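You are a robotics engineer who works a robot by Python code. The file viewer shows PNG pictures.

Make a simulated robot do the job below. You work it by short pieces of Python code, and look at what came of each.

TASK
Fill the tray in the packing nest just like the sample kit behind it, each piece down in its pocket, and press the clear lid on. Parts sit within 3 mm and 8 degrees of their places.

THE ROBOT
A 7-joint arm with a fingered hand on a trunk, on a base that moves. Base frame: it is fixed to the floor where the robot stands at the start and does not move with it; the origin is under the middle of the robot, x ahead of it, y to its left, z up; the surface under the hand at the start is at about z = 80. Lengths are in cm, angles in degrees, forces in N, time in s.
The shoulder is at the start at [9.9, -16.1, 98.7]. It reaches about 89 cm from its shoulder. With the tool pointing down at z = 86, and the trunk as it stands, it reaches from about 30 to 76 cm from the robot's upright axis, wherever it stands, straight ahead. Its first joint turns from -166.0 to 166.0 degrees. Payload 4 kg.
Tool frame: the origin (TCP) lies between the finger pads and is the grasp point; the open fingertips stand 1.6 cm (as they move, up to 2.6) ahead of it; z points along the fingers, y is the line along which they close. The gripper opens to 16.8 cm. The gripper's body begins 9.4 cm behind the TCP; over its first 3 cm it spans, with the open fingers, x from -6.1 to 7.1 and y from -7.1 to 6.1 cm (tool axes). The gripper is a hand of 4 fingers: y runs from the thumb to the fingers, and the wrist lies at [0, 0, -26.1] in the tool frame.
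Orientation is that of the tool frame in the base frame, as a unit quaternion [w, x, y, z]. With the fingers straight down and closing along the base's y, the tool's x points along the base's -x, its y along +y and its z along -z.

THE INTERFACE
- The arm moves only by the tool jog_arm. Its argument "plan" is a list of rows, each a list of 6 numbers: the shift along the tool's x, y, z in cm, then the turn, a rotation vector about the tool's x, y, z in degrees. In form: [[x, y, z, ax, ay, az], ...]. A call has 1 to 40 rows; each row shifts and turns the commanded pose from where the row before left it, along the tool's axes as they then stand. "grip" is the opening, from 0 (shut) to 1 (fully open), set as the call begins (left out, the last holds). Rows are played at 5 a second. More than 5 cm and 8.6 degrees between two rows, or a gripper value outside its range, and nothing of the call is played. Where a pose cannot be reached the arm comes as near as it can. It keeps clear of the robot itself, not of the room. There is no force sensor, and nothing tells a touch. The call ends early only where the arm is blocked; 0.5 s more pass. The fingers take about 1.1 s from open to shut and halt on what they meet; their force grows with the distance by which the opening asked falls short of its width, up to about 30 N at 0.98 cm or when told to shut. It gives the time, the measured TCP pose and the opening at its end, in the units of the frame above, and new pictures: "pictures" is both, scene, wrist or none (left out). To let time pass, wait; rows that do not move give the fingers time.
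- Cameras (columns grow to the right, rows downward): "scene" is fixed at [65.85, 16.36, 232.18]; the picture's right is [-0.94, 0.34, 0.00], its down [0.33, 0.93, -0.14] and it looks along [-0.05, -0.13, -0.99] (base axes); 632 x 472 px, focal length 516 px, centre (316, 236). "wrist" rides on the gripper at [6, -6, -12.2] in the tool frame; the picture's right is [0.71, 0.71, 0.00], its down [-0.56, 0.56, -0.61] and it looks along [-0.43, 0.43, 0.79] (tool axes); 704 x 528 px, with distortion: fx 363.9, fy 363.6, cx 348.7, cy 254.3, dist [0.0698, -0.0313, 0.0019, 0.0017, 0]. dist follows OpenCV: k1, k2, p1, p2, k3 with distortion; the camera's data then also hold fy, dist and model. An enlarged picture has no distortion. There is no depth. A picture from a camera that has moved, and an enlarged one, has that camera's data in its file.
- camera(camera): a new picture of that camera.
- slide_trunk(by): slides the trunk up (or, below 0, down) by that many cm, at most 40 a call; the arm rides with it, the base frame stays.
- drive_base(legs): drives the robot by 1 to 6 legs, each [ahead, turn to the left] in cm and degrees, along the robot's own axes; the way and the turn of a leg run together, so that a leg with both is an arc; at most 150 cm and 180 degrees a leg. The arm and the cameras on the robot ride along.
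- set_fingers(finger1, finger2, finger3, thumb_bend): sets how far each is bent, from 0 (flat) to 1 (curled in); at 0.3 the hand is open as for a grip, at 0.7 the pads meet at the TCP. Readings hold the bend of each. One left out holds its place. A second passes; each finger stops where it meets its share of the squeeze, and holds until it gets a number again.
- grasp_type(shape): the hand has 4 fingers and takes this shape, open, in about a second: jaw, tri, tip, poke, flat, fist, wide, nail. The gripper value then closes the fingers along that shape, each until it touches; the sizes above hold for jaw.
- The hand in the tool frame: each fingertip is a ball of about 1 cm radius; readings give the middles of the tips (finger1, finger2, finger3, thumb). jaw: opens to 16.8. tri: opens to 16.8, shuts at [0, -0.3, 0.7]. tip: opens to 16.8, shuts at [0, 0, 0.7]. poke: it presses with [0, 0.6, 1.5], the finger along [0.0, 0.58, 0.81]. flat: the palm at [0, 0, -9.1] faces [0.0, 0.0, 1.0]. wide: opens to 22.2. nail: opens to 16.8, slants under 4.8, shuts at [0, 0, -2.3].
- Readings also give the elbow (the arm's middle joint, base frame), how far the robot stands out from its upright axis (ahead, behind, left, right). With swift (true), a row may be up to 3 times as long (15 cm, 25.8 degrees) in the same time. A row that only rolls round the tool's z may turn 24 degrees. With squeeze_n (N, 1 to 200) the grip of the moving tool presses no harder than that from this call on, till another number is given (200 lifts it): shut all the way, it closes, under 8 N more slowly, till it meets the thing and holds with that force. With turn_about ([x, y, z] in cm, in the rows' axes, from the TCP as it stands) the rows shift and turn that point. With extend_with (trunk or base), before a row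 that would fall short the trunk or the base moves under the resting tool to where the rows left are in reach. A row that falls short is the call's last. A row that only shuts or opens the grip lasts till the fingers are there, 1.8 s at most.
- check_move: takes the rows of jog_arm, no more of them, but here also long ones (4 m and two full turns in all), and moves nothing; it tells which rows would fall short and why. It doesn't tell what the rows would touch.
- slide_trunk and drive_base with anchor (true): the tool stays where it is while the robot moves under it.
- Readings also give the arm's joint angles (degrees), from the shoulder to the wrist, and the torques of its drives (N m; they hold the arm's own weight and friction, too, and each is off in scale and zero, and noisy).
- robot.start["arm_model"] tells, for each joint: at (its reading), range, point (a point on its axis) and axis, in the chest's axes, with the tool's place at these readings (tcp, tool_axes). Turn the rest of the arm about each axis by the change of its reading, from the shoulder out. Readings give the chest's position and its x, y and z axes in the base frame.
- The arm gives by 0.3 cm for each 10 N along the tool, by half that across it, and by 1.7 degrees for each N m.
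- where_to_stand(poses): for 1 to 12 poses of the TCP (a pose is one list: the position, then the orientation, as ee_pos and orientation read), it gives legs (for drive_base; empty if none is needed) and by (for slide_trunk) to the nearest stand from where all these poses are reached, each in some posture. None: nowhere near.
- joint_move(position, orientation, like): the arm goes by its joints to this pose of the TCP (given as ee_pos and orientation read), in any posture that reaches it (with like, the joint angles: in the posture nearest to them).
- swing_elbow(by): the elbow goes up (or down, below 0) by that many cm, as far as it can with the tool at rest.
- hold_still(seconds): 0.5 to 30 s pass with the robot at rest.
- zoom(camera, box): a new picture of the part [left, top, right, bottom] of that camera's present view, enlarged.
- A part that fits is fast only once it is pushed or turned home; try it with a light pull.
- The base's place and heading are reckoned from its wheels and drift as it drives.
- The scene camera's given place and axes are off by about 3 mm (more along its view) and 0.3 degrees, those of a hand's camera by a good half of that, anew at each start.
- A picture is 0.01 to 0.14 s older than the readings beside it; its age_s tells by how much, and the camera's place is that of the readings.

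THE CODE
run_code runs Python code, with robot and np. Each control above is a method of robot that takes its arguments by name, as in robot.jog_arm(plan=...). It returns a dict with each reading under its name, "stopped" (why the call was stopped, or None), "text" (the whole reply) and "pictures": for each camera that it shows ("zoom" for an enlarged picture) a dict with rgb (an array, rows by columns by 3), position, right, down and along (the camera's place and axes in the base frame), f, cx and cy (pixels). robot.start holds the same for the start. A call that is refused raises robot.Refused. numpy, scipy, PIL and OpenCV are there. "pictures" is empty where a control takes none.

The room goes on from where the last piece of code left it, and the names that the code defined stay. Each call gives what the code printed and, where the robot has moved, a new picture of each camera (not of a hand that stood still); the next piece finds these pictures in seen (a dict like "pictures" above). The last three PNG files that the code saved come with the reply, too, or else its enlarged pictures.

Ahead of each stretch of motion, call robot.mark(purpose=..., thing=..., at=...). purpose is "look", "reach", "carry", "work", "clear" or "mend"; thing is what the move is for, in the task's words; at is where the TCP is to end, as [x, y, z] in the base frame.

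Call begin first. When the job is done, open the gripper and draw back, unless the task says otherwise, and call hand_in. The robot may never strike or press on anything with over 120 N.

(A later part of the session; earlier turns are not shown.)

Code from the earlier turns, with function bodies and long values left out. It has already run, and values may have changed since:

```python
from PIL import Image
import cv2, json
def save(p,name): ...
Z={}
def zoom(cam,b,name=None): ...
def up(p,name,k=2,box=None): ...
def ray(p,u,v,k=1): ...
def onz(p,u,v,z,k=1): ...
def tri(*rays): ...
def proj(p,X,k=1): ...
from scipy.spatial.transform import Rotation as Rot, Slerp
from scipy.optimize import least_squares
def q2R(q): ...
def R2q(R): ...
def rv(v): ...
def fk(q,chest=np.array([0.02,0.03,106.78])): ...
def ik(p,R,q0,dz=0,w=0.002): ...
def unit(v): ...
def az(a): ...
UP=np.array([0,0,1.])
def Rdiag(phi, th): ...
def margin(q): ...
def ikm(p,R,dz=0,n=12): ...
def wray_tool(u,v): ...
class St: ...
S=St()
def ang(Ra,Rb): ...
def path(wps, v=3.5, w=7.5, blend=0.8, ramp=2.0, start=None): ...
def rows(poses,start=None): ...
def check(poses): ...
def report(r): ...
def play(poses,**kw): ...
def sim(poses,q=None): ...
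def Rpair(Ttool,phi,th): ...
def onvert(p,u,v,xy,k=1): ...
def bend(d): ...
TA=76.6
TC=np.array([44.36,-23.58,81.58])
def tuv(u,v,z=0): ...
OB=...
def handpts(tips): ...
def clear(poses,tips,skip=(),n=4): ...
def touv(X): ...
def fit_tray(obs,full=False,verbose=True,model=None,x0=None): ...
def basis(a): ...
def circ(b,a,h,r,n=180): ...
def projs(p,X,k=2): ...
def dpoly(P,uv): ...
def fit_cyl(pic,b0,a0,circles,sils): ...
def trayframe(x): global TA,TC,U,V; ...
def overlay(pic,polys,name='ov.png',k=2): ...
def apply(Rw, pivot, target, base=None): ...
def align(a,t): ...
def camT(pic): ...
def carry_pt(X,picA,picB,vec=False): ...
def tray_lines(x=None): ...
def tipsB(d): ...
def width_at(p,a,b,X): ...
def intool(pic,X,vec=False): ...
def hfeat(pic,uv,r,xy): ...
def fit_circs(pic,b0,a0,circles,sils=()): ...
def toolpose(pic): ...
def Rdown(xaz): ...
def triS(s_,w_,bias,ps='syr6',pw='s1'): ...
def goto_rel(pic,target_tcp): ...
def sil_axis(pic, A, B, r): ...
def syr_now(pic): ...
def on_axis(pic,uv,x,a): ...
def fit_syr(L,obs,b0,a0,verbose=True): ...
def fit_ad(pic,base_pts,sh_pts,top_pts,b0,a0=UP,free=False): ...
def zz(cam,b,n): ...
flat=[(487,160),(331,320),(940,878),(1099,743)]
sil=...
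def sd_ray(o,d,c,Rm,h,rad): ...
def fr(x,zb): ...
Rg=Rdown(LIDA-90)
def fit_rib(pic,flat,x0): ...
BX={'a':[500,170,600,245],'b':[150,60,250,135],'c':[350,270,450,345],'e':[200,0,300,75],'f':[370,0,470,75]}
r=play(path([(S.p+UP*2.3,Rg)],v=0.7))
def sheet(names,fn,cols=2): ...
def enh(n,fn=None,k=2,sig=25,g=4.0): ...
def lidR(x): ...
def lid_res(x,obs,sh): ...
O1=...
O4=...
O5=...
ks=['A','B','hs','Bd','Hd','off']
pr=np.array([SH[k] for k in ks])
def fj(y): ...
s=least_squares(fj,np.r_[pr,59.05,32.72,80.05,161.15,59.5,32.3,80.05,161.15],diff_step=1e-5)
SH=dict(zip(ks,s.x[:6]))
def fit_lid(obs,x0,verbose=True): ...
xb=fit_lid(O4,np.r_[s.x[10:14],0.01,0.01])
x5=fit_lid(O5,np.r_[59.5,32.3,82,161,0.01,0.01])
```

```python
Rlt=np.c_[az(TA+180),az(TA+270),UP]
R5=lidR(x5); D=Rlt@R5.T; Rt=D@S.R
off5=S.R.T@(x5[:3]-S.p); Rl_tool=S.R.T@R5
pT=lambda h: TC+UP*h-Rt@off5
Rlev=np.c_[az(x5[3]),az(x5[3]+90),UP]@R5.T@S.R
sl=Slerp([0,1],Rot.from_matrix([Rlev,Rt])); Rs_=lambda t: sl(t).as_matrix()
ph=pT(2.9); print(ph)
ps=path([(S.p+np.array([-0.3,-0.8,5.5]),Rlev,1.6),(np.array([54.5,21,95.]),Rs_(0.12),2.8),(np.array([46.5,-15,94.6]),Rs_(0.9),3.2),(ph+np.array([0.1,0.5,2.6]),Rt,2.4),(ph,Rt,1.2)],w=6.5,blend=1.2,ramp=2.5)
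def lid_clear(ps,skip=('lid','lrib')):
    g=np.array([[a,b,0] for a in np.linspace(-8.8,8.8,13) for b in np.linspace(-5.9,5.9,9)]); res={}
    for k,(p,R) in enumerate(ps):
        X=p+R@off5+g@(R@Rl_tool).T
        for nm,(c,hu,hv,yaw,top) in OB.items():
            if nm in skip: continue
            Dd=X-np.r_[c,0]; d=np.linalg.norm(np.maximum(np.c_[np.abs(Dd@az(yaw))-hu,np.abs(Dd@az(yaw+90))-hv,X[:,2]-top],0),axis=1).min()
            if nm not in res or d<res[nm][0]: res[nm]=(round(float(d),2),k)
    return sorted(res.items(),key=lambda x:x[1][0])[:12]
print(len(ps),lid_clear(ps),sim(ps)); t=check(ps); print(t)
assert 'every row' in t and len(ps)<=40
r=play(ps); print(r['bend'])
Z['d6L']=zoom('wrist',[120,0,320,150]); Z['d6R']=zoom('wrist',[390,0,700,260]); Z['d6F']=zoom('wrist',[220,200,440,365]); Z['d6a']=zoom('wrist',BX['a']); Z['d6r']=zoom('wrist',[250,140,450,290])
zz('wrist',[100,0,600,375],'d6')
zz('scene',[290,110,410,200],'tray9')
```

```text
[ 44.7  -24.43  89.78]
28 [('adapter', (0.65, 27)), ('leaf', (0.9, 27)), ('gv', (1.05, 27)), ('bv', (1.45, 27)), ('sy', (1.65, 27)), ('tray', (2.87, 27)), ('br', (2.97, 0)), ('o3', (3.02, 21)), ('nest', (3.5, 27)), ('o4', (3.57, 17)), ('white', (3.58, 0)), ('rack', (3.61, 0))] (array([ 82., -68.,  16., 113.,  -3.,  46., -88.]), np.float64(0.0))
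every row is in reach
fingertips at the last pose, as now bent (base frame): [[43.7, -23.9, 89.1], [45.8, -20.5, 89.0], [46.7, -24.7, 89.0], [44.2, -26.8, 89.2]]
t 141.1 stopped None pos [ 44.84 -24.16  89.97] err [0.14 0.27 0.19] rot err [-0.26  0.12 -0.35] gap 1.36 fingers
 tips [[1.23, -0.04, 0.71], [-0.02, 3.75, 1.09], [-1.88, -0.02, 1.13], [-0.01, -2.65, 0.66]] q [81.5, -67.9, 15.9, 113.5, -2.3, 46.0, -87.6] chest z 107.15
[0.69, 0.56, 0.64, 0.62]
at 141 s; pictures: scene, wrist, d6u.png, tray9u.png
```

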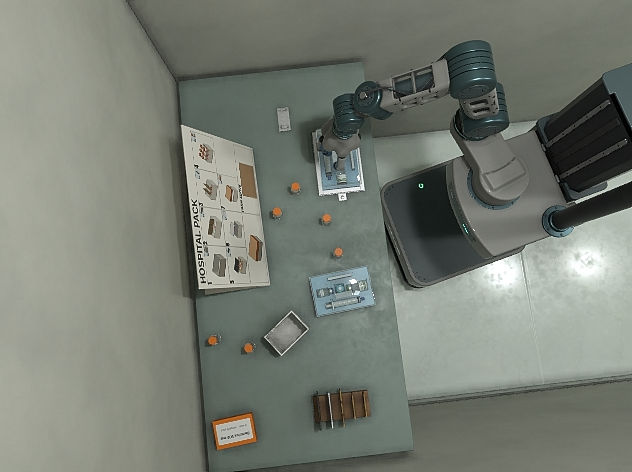

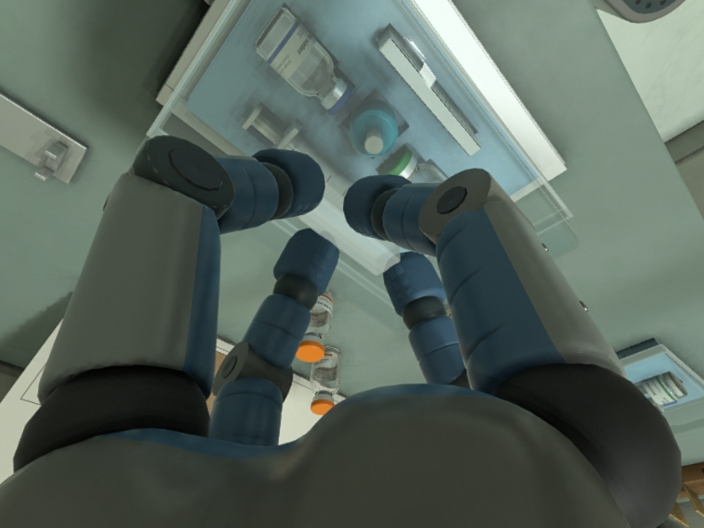

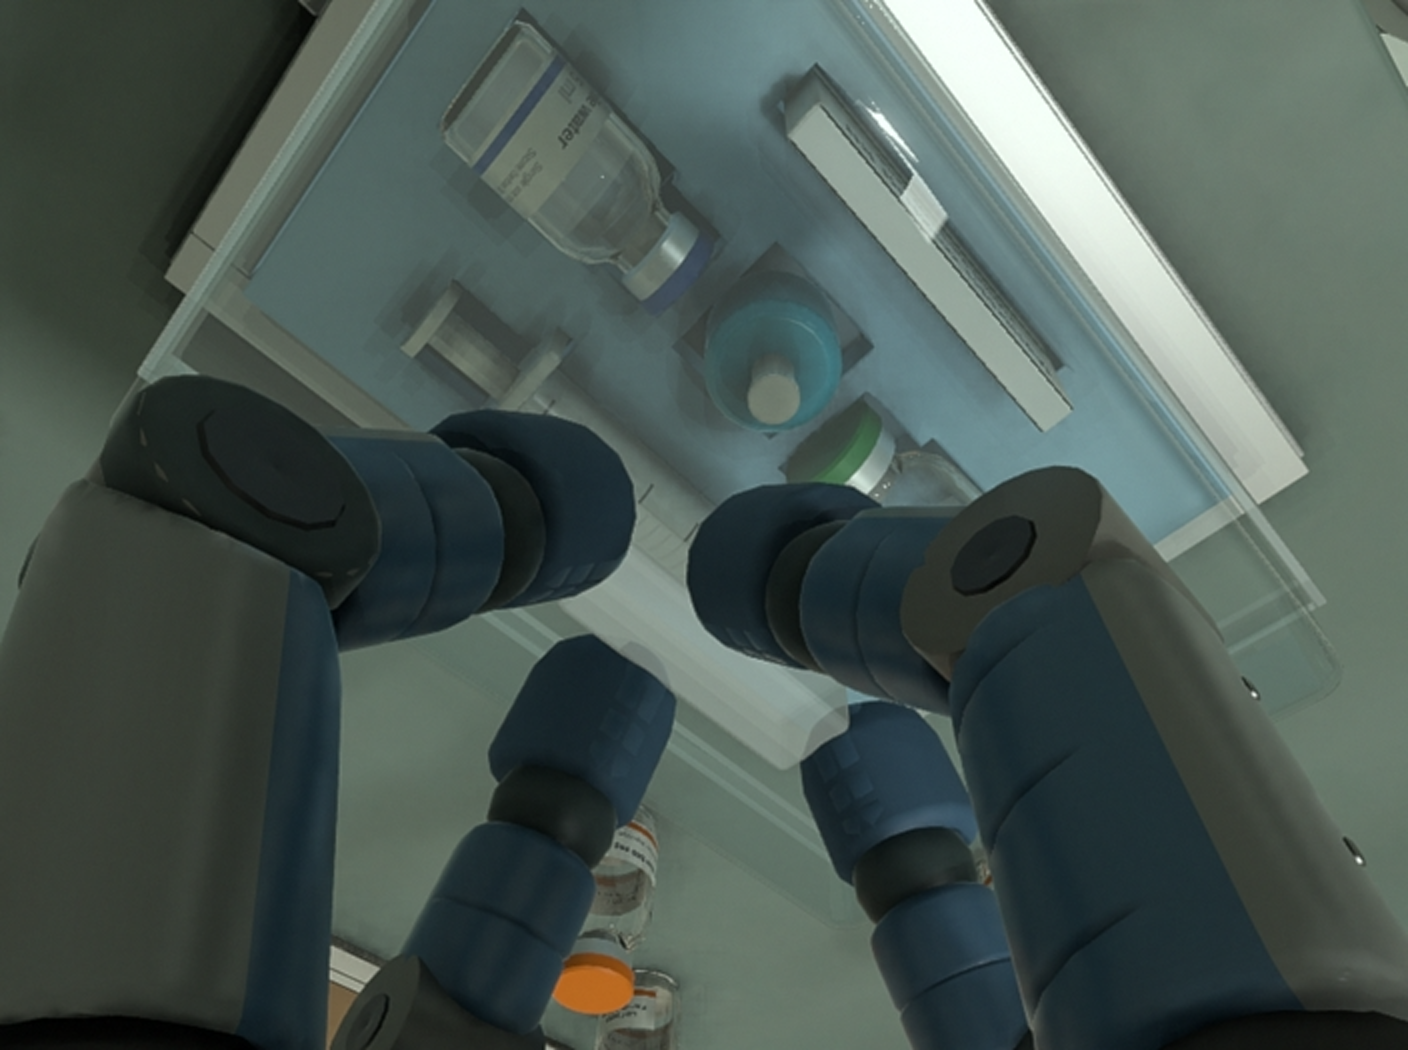

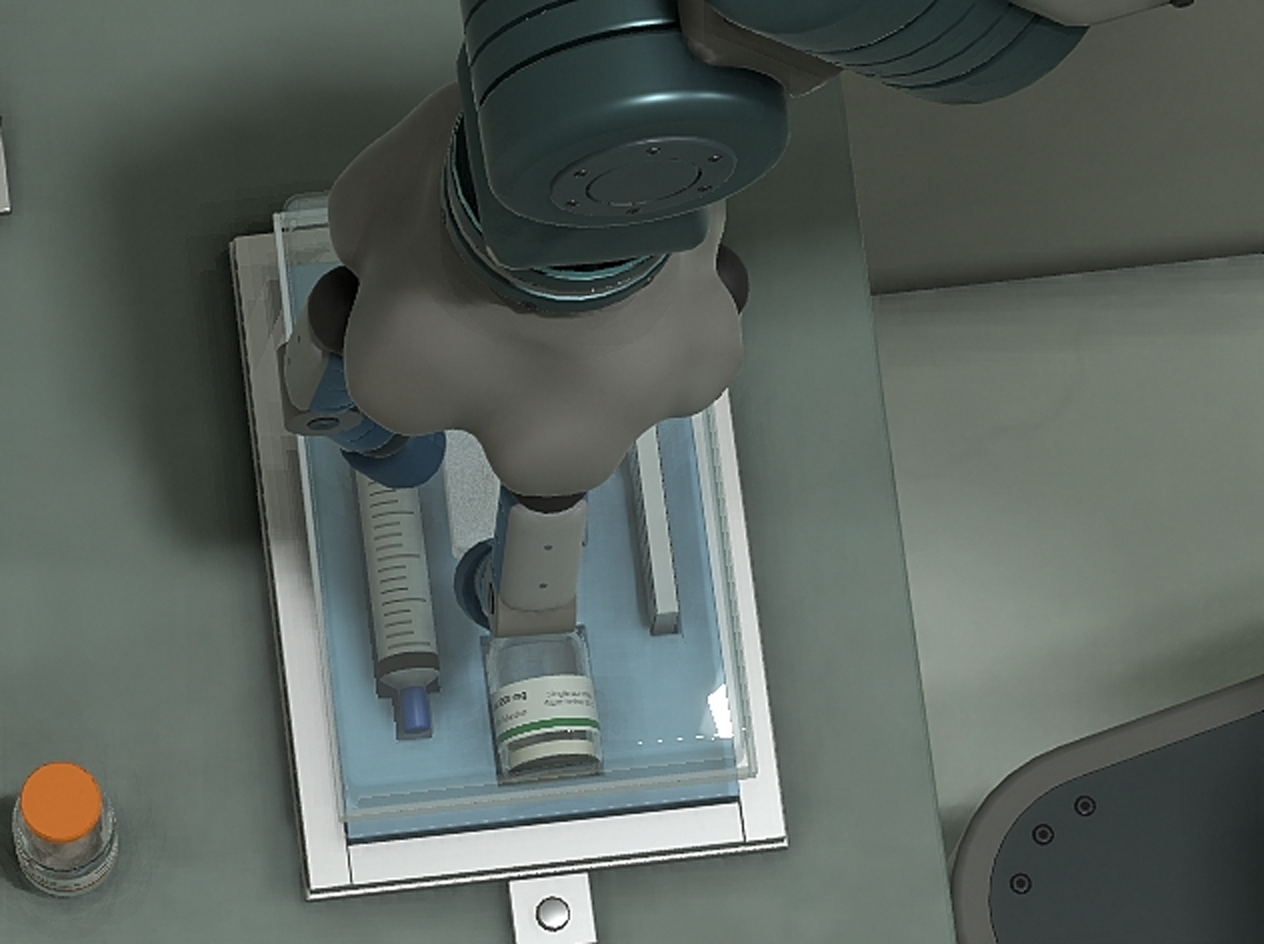

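```python
enh('d6L','e1.png',g=2.5); enh('d6R','e2.png',g=2.0); enh('d6F','e3.png')
```

```text
at 141 s; pictures: e1.png, e2.png, e3.png
```

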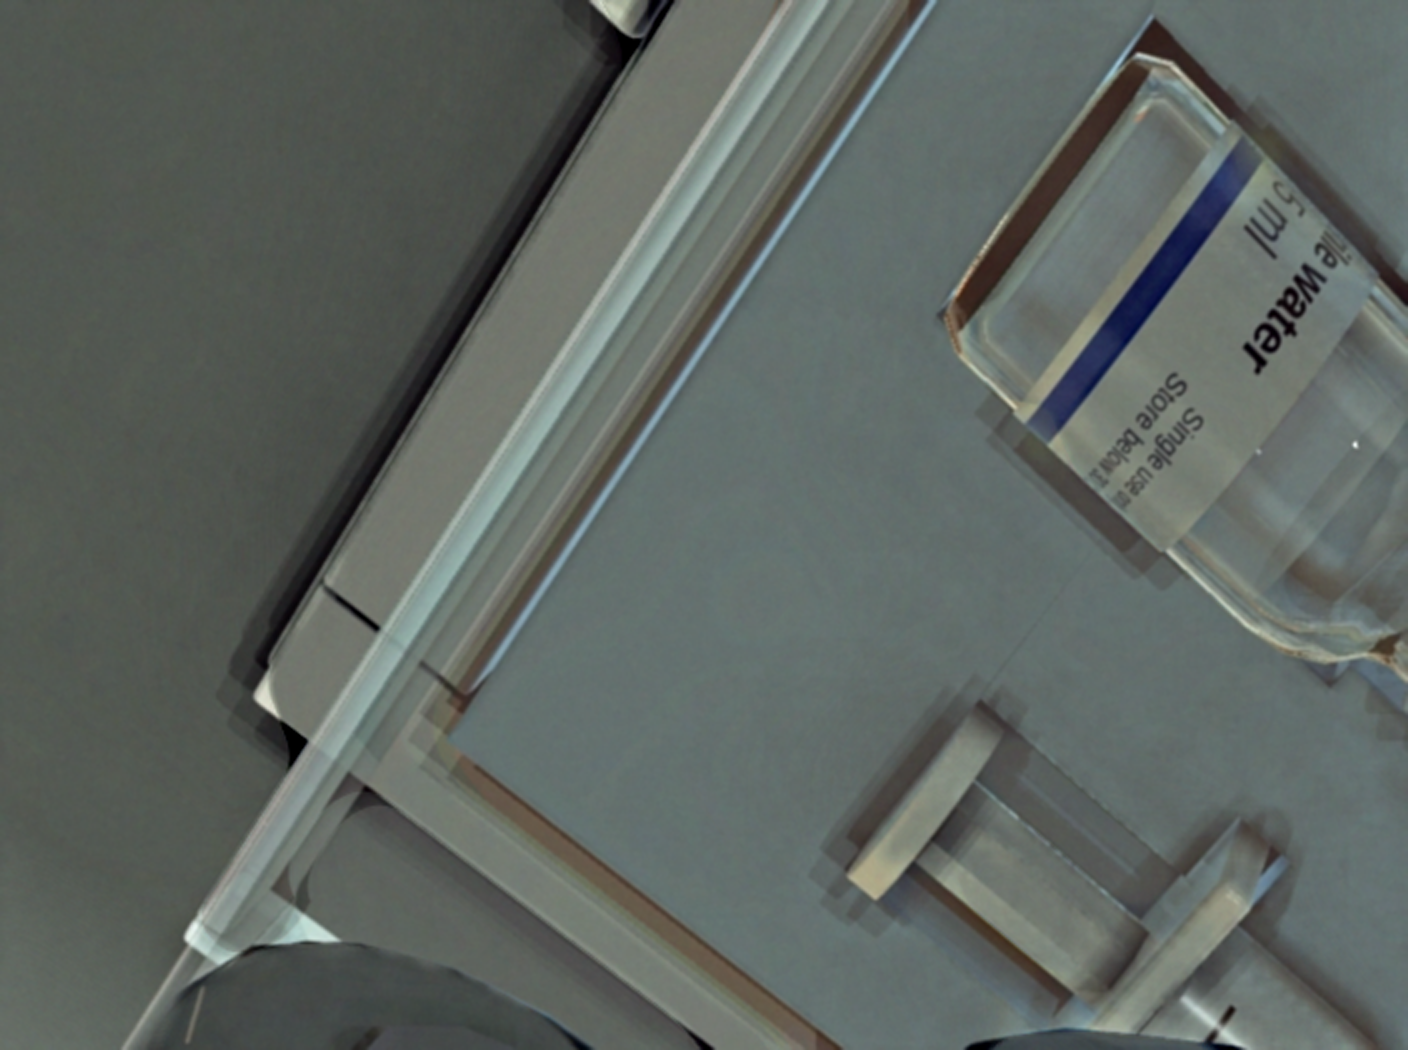

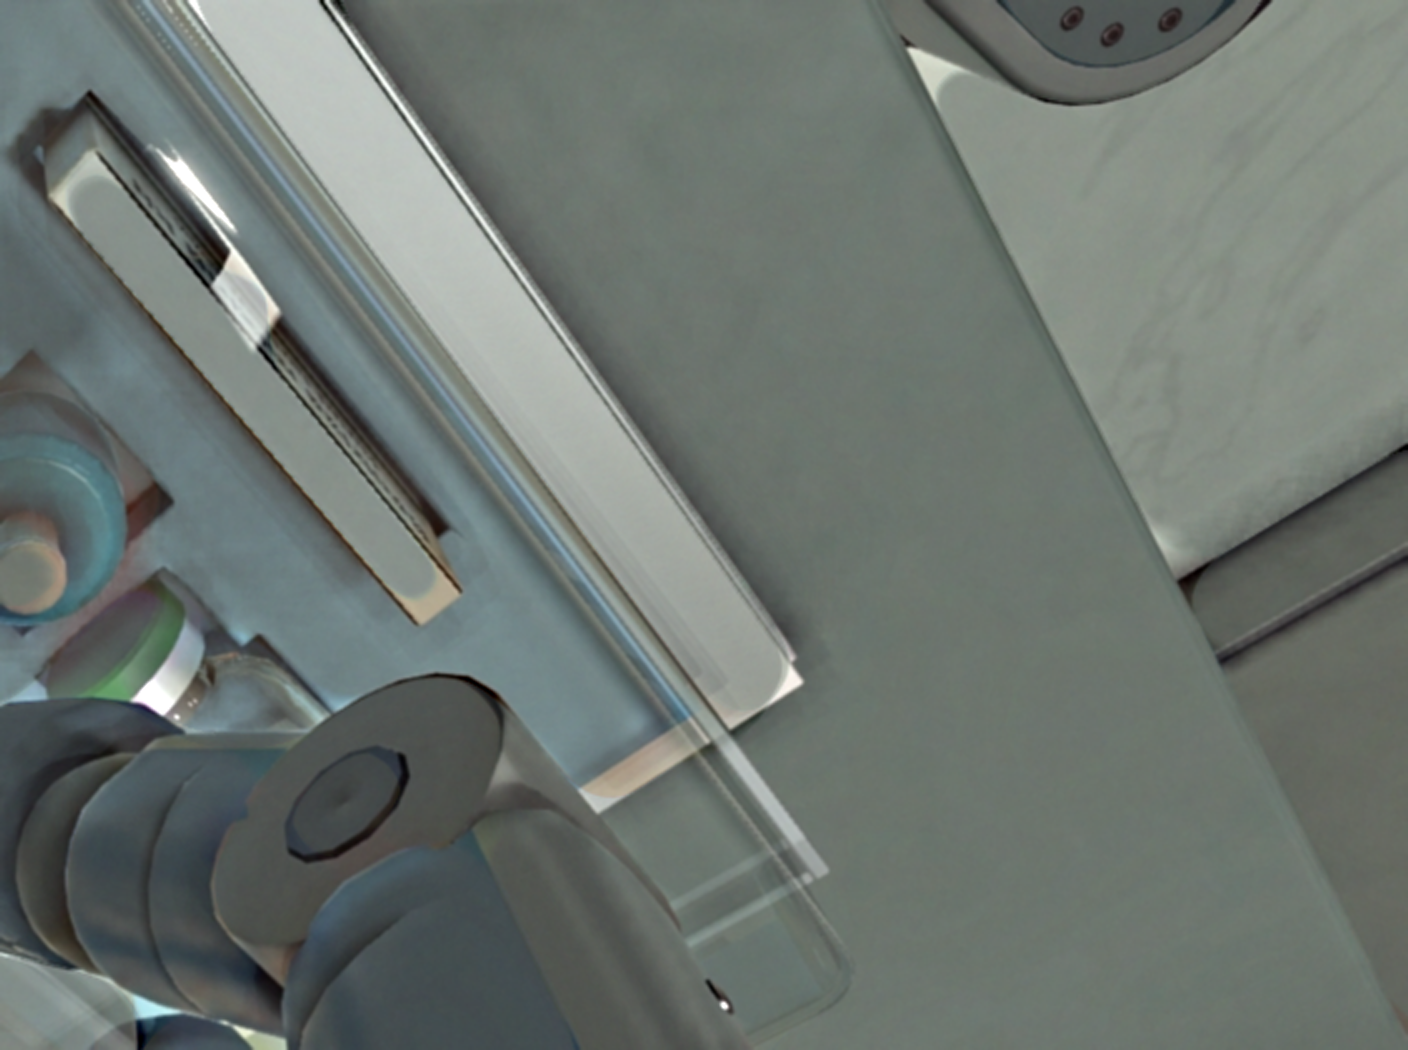

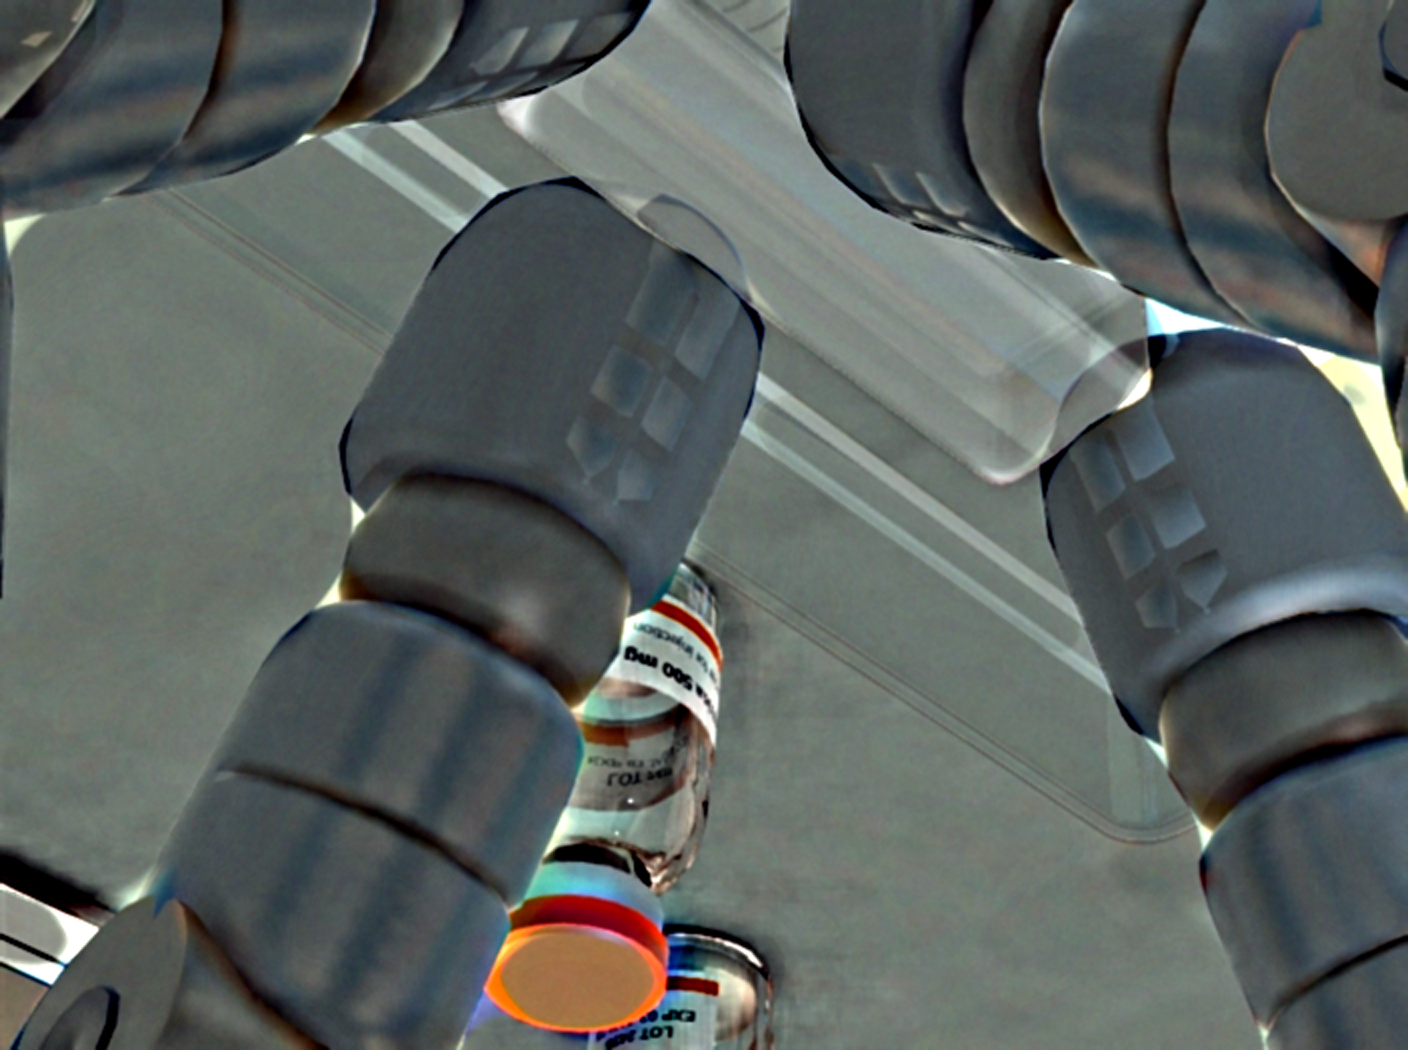

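```python
Z['d6m']=zoom('wrist',[270,0,500,172]); enh('d6m','e1.png',g=2.5); enh('d6a','e2.png',g=2.5); enh('d6r','e3.png',g=2.5)
```

```text
at 141 s; pictures: e1.png, e2.png, e3.png
```

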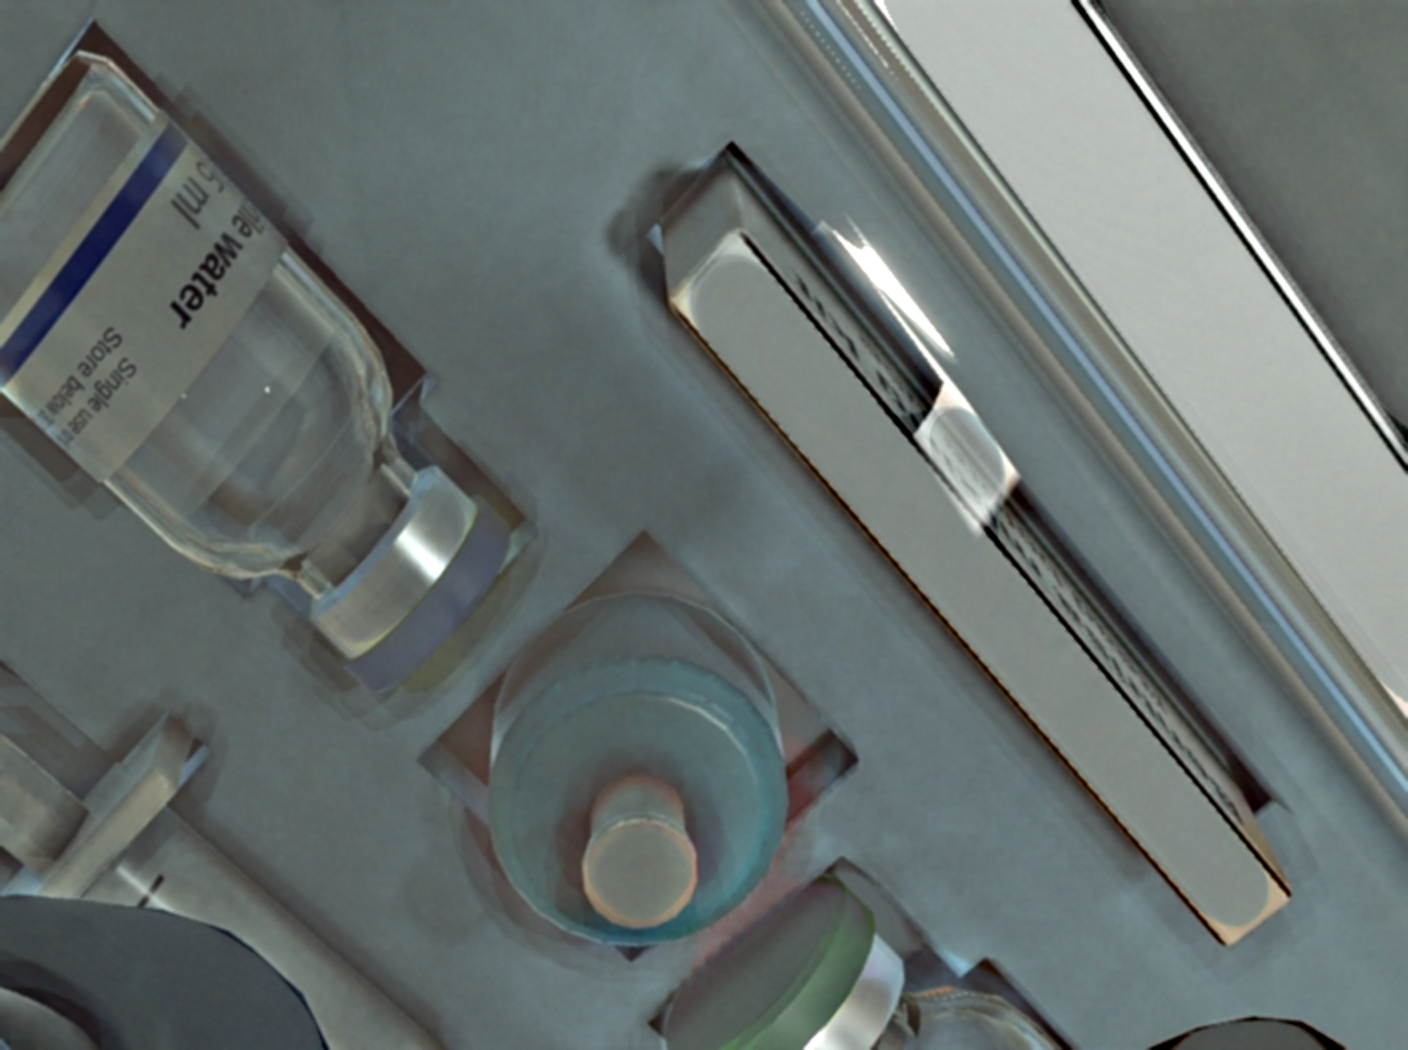

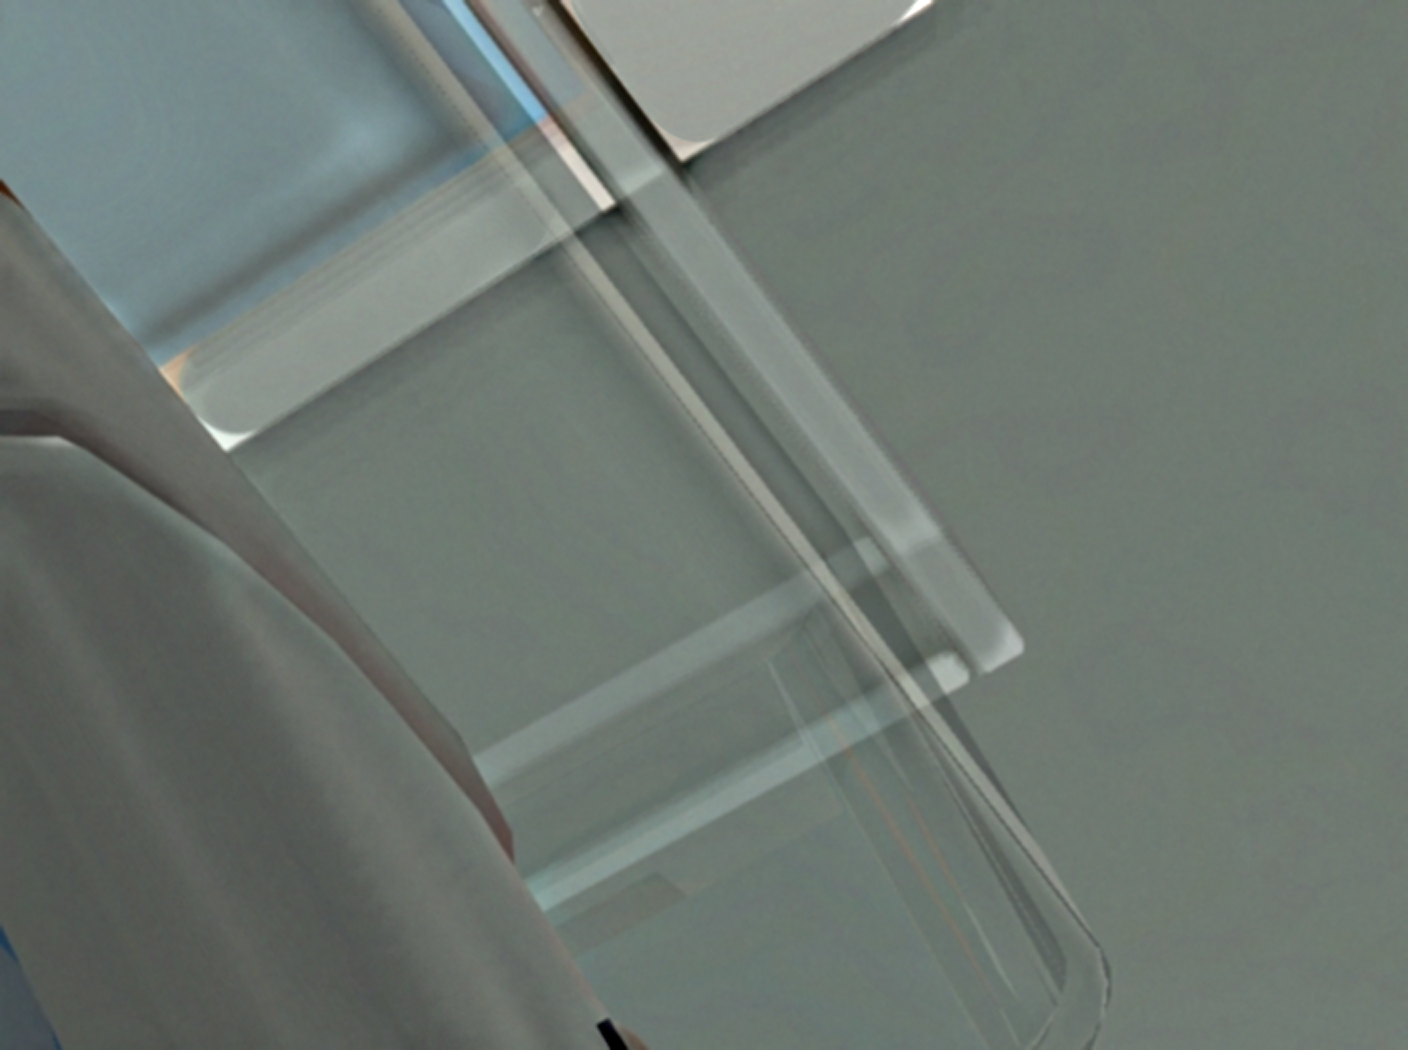

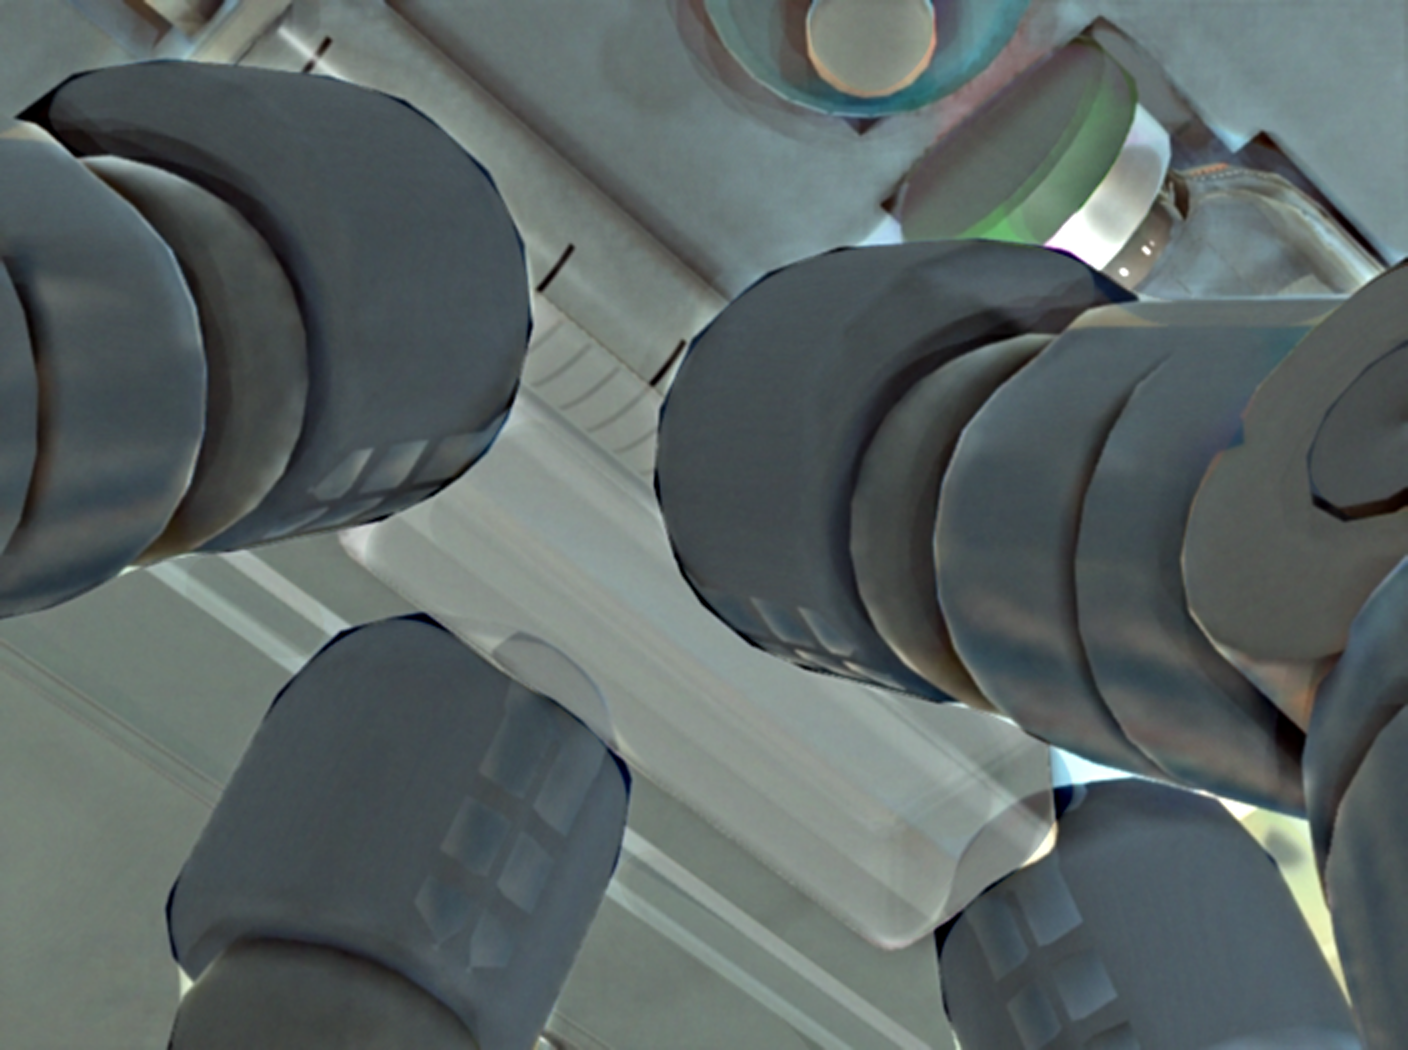

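```python
T6=[('d6L',{'tlt':(446,740),'br':(1154,17),'bl':(938,314)}),('d6m',{'br':(94,20),'l2':(732,141),'l3':(1274,799),'a2':(645,531),'a3':(858,762),'a1':(418,760),'a4':(632,962),'g_nr':(840,857),'g_sr':(987,958),'g_nl':(648,1024)}),('d6a',{'trb':(590,92)})]
xt,res=fit_tray(T6); print(res.round(1)); xtf,res=fit_tray(T6,full=True); print(res.round(1))
O6=[('d6L','cL',(184,937)),('d6L','sL',(783,0)),('d6L','sL',(483,470)),('d6a','cR',(1027,646)),('d6a','sN',(680,165)),('d6m','sN',(878,0)),('d6F','sF',(322,138)),('d6F','sF',(452,232)),('d6F','sF',(743,432)),('d6F','sF',(1110,695)),('d6F','dF',(150,194)),('d6F','dF',(380,353)),('d6F','dF',(690,554)),('d6F','dF',(1090,820))]+[('d6r','rib',p) for p in [(560,302),(650,380),(338,537),(368,570),(750,851),(893,950),(1057,830),(1052,770)]]
x6=fit_lid(O6,np.r_[TC+UP*3,256.4,0.01,0.01])
def rel(xl,xt):
    Rt_=rv([xt[4],xt[5],0] if len(xt)>4 else [0,0,0])@np.c_[az(xt[3]),az(xt[3]-90),UP]; Rl_=lidR(xl)
    f=lambda X:(X-xt[:3])@Rt_
    print('lid centre (u,v,z)',f(xl[:3]).round(2),'yaw',round(xl[3]-180-xt[3],2),'normal',(Rl_[:,2]@Rt_).round(3))
    print(' corners',[f(xl[:3]+Rl_@[a*SH['A'],b*SH['B'],0]).round(2).tolist() for a,b in ((1,1),(-1,1),(-1,-1),(1,-1))])
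rel(x6,xt); rel(x6,xtf)
```

```text
fit [ 44.15 -23.44  81.79  76.37] rms 2.43 max 4.5
[ 2.8  3.3 -1.7  0.2 -0.2  3.1 -2.  -0.4  2.9 -0.9  1.3  1.4 -1.3 -3.5  0.  -3.8 -2.8 -1.5 -3.  -1.4  1.3 -1.3  3.4 -2.1  2.6 -4.2 -1.3  4.5]
fit [ 44.15 -23.44  81.81  76.36   0.02  -0.43] rms 2.35 max 4.8
[ 1.3  4.8 -0.9 -0.4  0.2  3.  -1.3 -0.8  3.1 -1.6  1.1  0.9 -1.1 -3.8  0.2 -3.9 -2.7 -1.  -2.8 -0.4  1.5 -1.   3.6 -1.7  2.8 -3.1 -2.3  3.7]
lid [ 44.11 -23.47  84.75 255.85  -0.22   1.37] res [-0.01 -0.01 -0.01 -0.01  0.01  0.   -0.02 -0.05  0.02  0.04 -0.01  0.02 -0.03  0.01 -0.03 -0.03  0.01 -0.    0.01  0.02  0.   -0.   -0.02 -0.02]
lid centre (u,v,z) [-0.04 -0.04  2.95] yaw -0.52 normal [0.01 0.02 1.  ]
 corners [[-8.87, 5.74, 2.91], [8.69, 5.9, 2.74], [8.79, -5.82, 3.0], [-8.76, -5.97, 3.17]]
lid centre (u,v,z) [-0.03 -0.02  2.94] yaw -0.5 normal [0.01 0.03 1.  ]
 corners [[-8.86, 5.77, 2.87], [8.69, 5.92, 2.67], [8.8, -5.8, 3.01], [-8.76, -5.95, 3.22]]
at 141 s; pictures: none, as the robot has not moved
```

```python
def correct(xl,xt,h,gain=1.0):
    Rgoal=np.c_[az(xt[3]+180),az(xt[3]+270),UP]; D=Rgoal@lidR(xl).T
    D=Rot.from_rotvec(gain*Rot.from_matrix(D).as_rotvec()).as_matrix()
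    c=xl[:3]; pm=np.array(S.r['ee_pos'])
    pn=(xt[:3]+UP*h)-D@(c-pm)
    return S.p+(pn-pm),D@S.R
p1,R1=correct(x6,xt,0.5); print(p1-S.p)
r=play(path([(p1+UP*0.9,R1,0.6),(p1,R1,0.35)],blend=0.5,ramp=1.5)); print(r['bend'])
def shots(n):
    Z[n+'L']=zoom('wrist',[120,0,320,150]); Z[n+'F']=zoom('wrist',[220,200,440,365]); Z[n+'a']=zoom('wrist',BX['a']); Z[n+'r']=zoom('wrist',[250,140,450,290]); Z[n+'m']=zoom('wrist',[270,0,500,172]); Z[n+'b']=zoom('wrist',[125,85,215,152]); Z[n+'S']=zoom('scene',[300,120,380,200]); Z[n+'S2']=zoom('scene',[310,160,370,205])
shots('d7')
enh('d7L','e1.png',g=2.5); enh('d7m','e2.png',g=2.5); enh('d7a','e3.png',g=2.5)
```

```text
[-0.07  0.01 -2.44]
t 142.8 stopped None pos [ 44.54 -24.25  87.46] err [-0.08  0.16  0.12] rot err [-0.17 -0.41 -0.19] gap 1.36 fingers
 tips [[1.23, -0.04, 0.71], [-0.02, 3.75, 1.09], [-1.88, -0.02, 1.13], [-0.01, -2.65, 0.66]] q [82.7, -68.2, 18.1, 116.4, -3.3, 39.3, -88.5] chest z 107.15
[0.69, 0.56, 0.64, 0.62]
at 143 s; pictures: scene, wrist, e1.png, e2.png, e3.png
```

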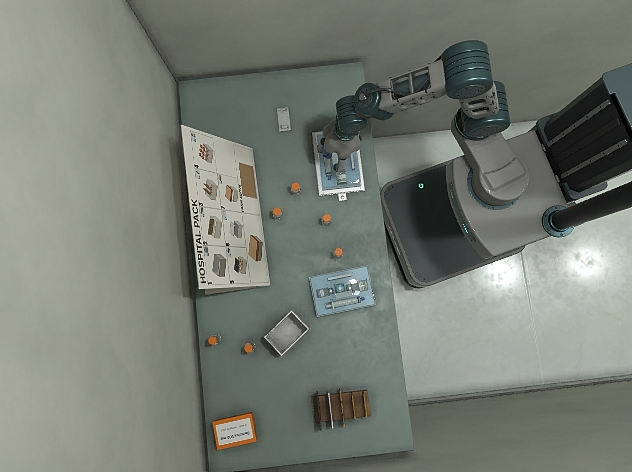

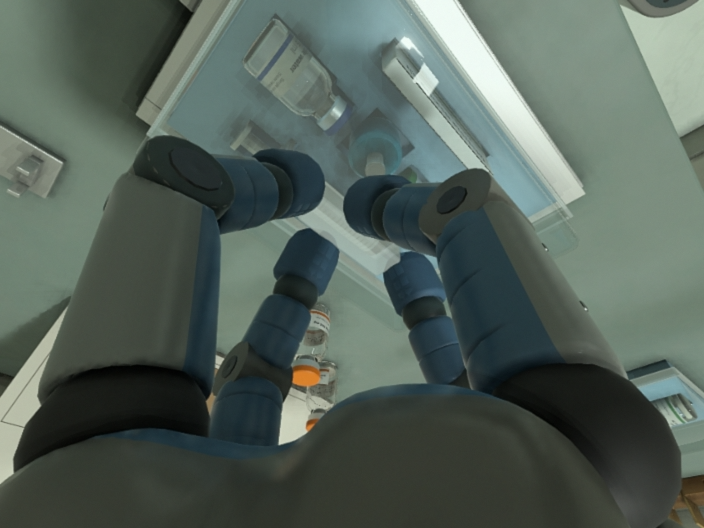

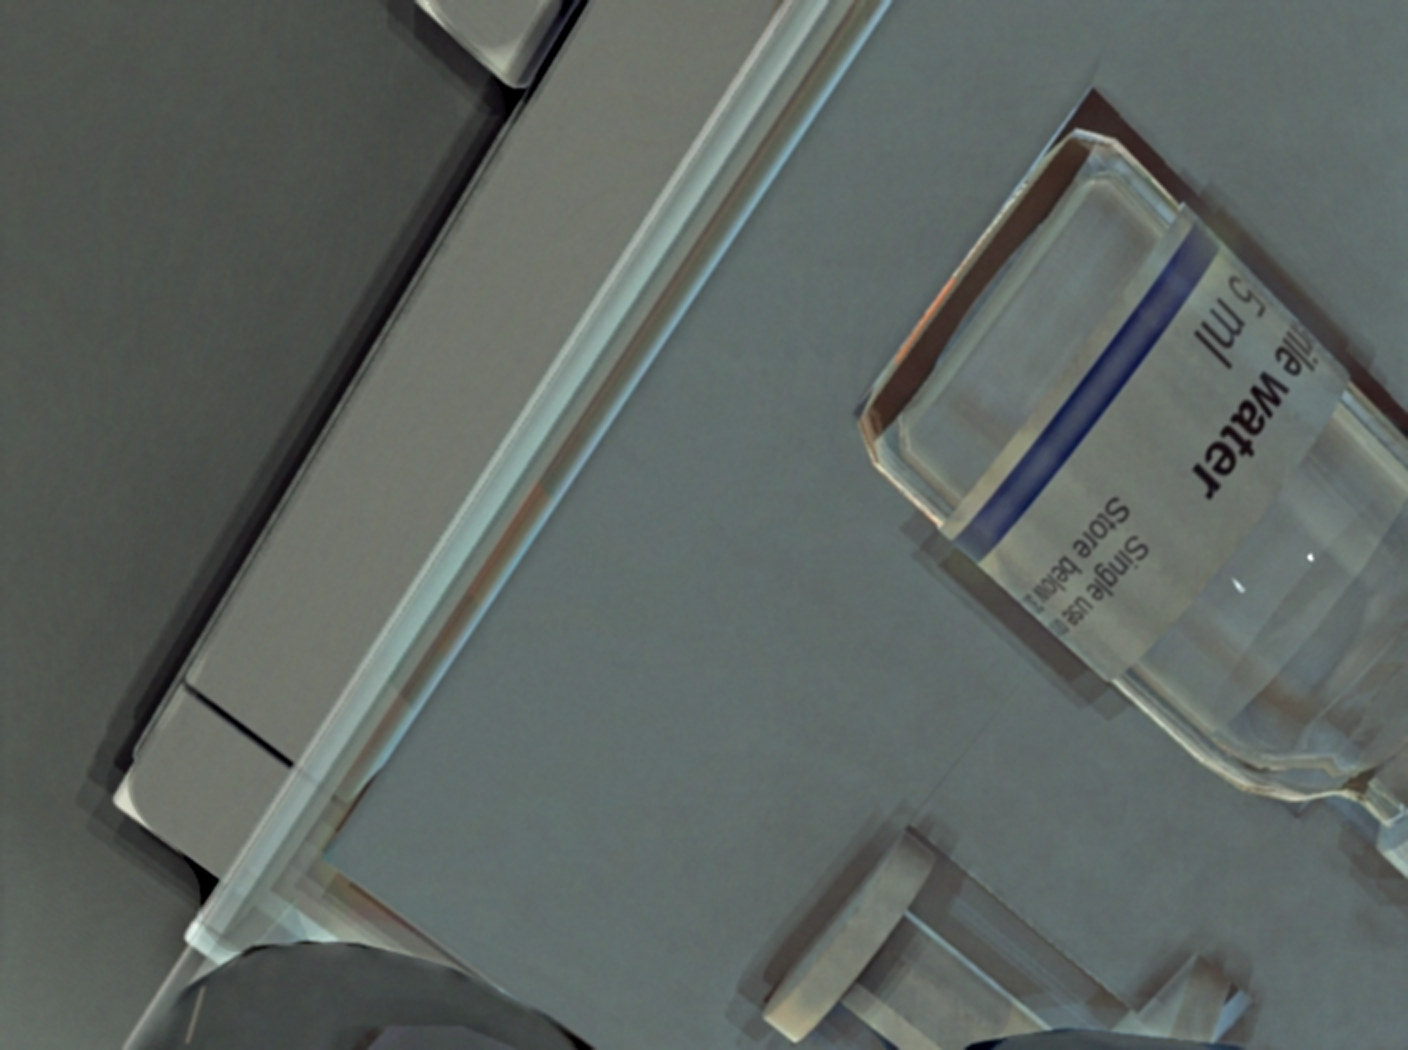

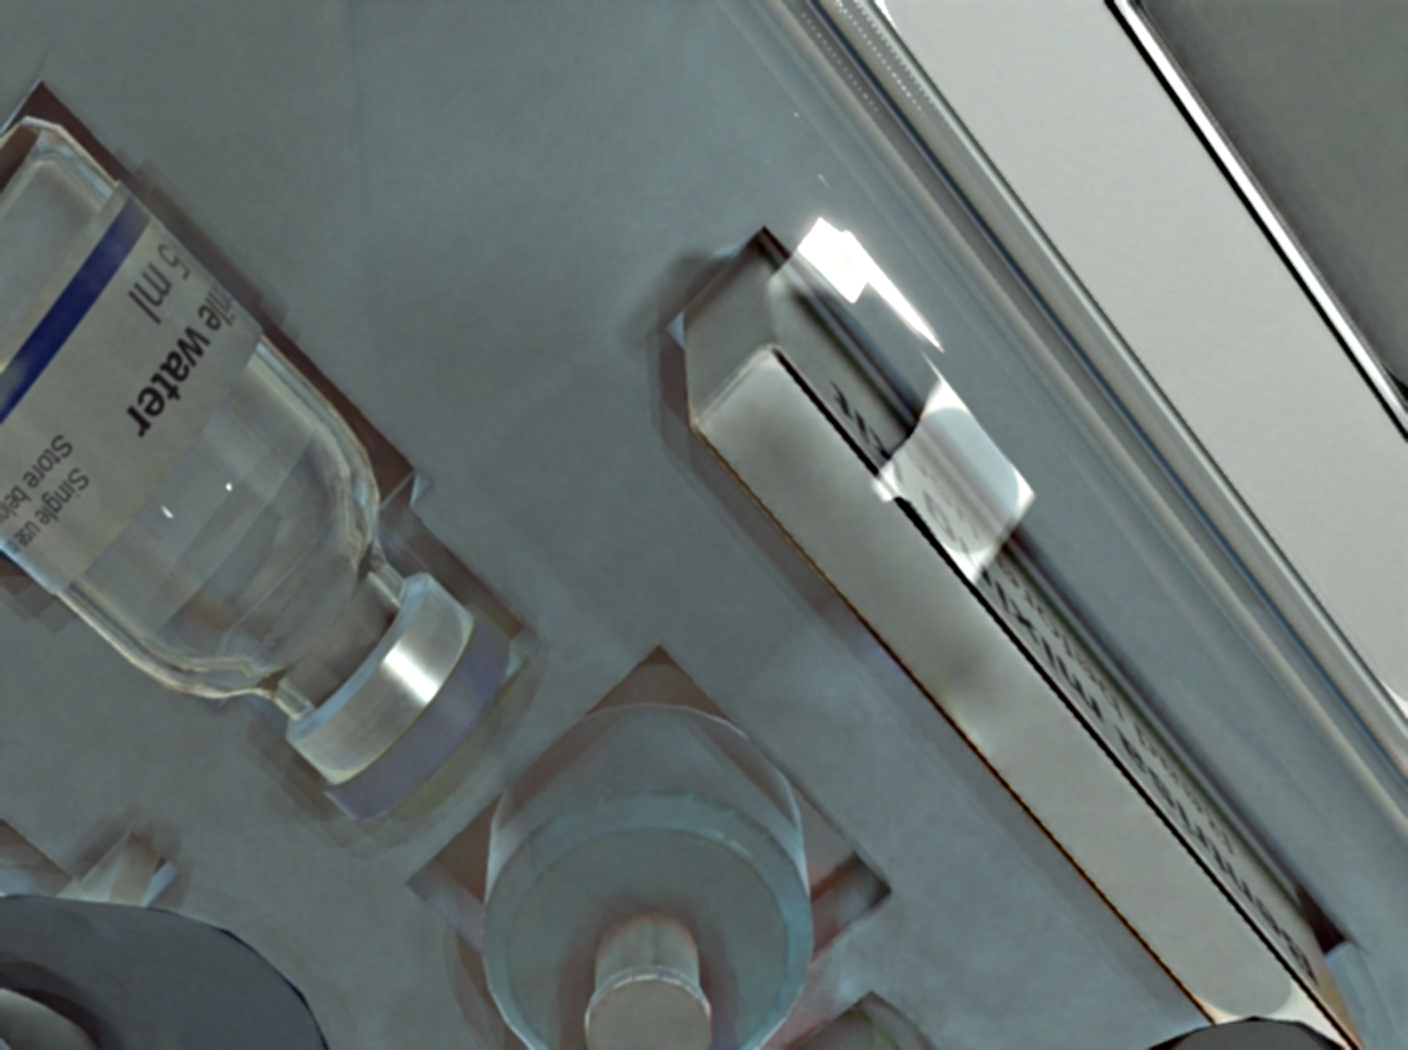

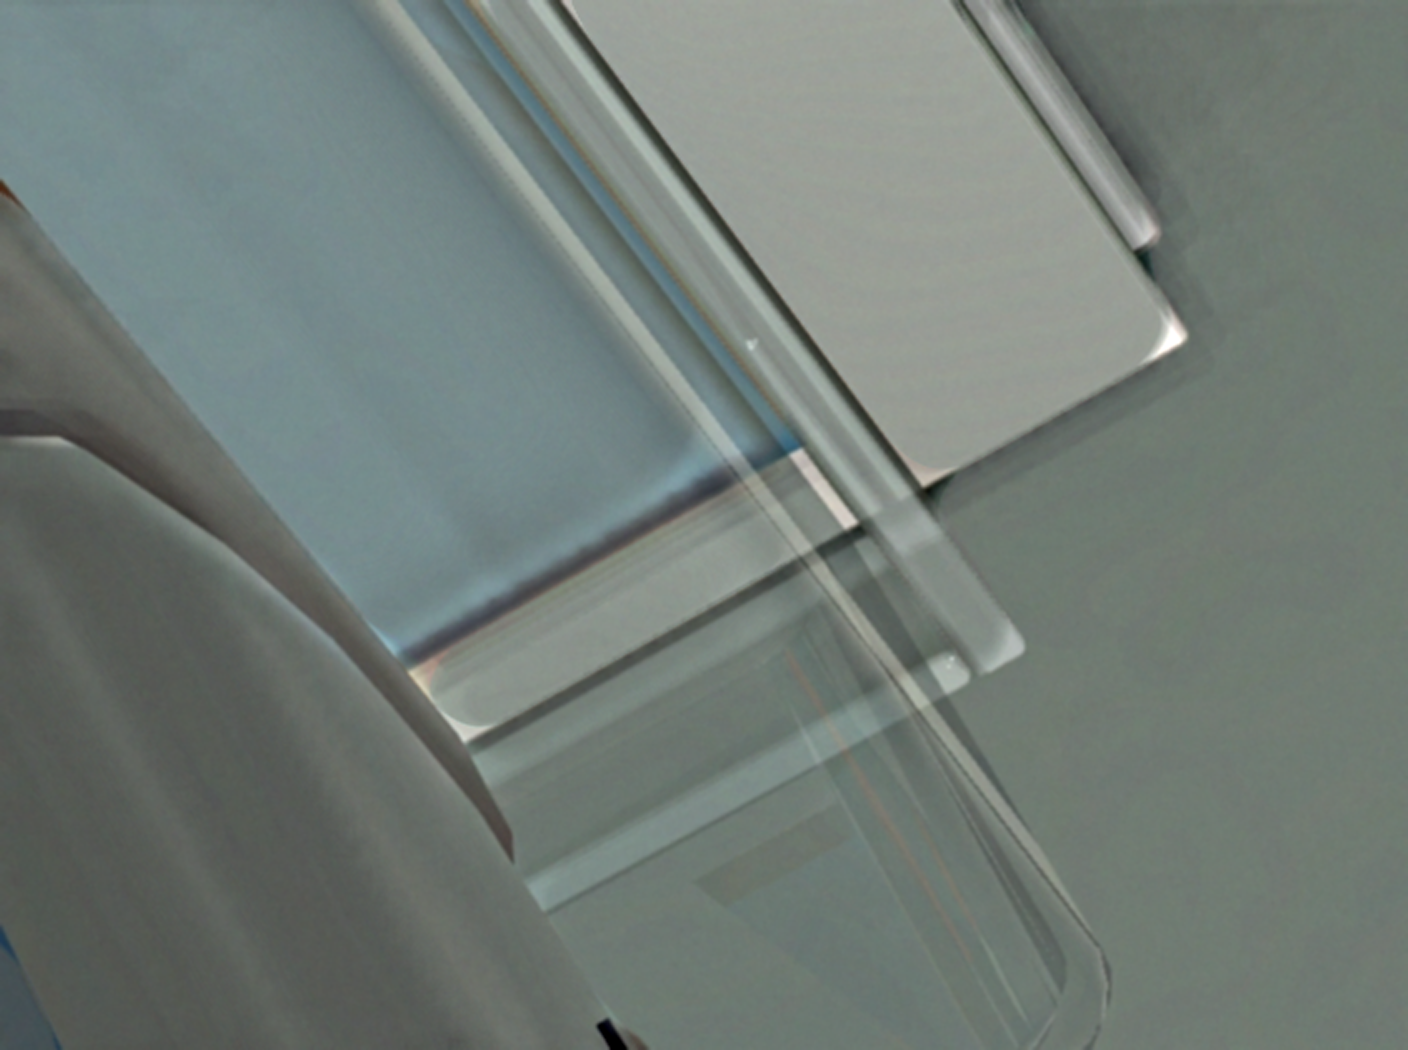

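```python
enh('d7F','e1.png',g=3.5); enh('d7r','e2.png',g=2.5); up(Z['d7S2'],'e3.png')
```

```text
at 143 s; pictures: e1.png, e2.png, e3.png
```

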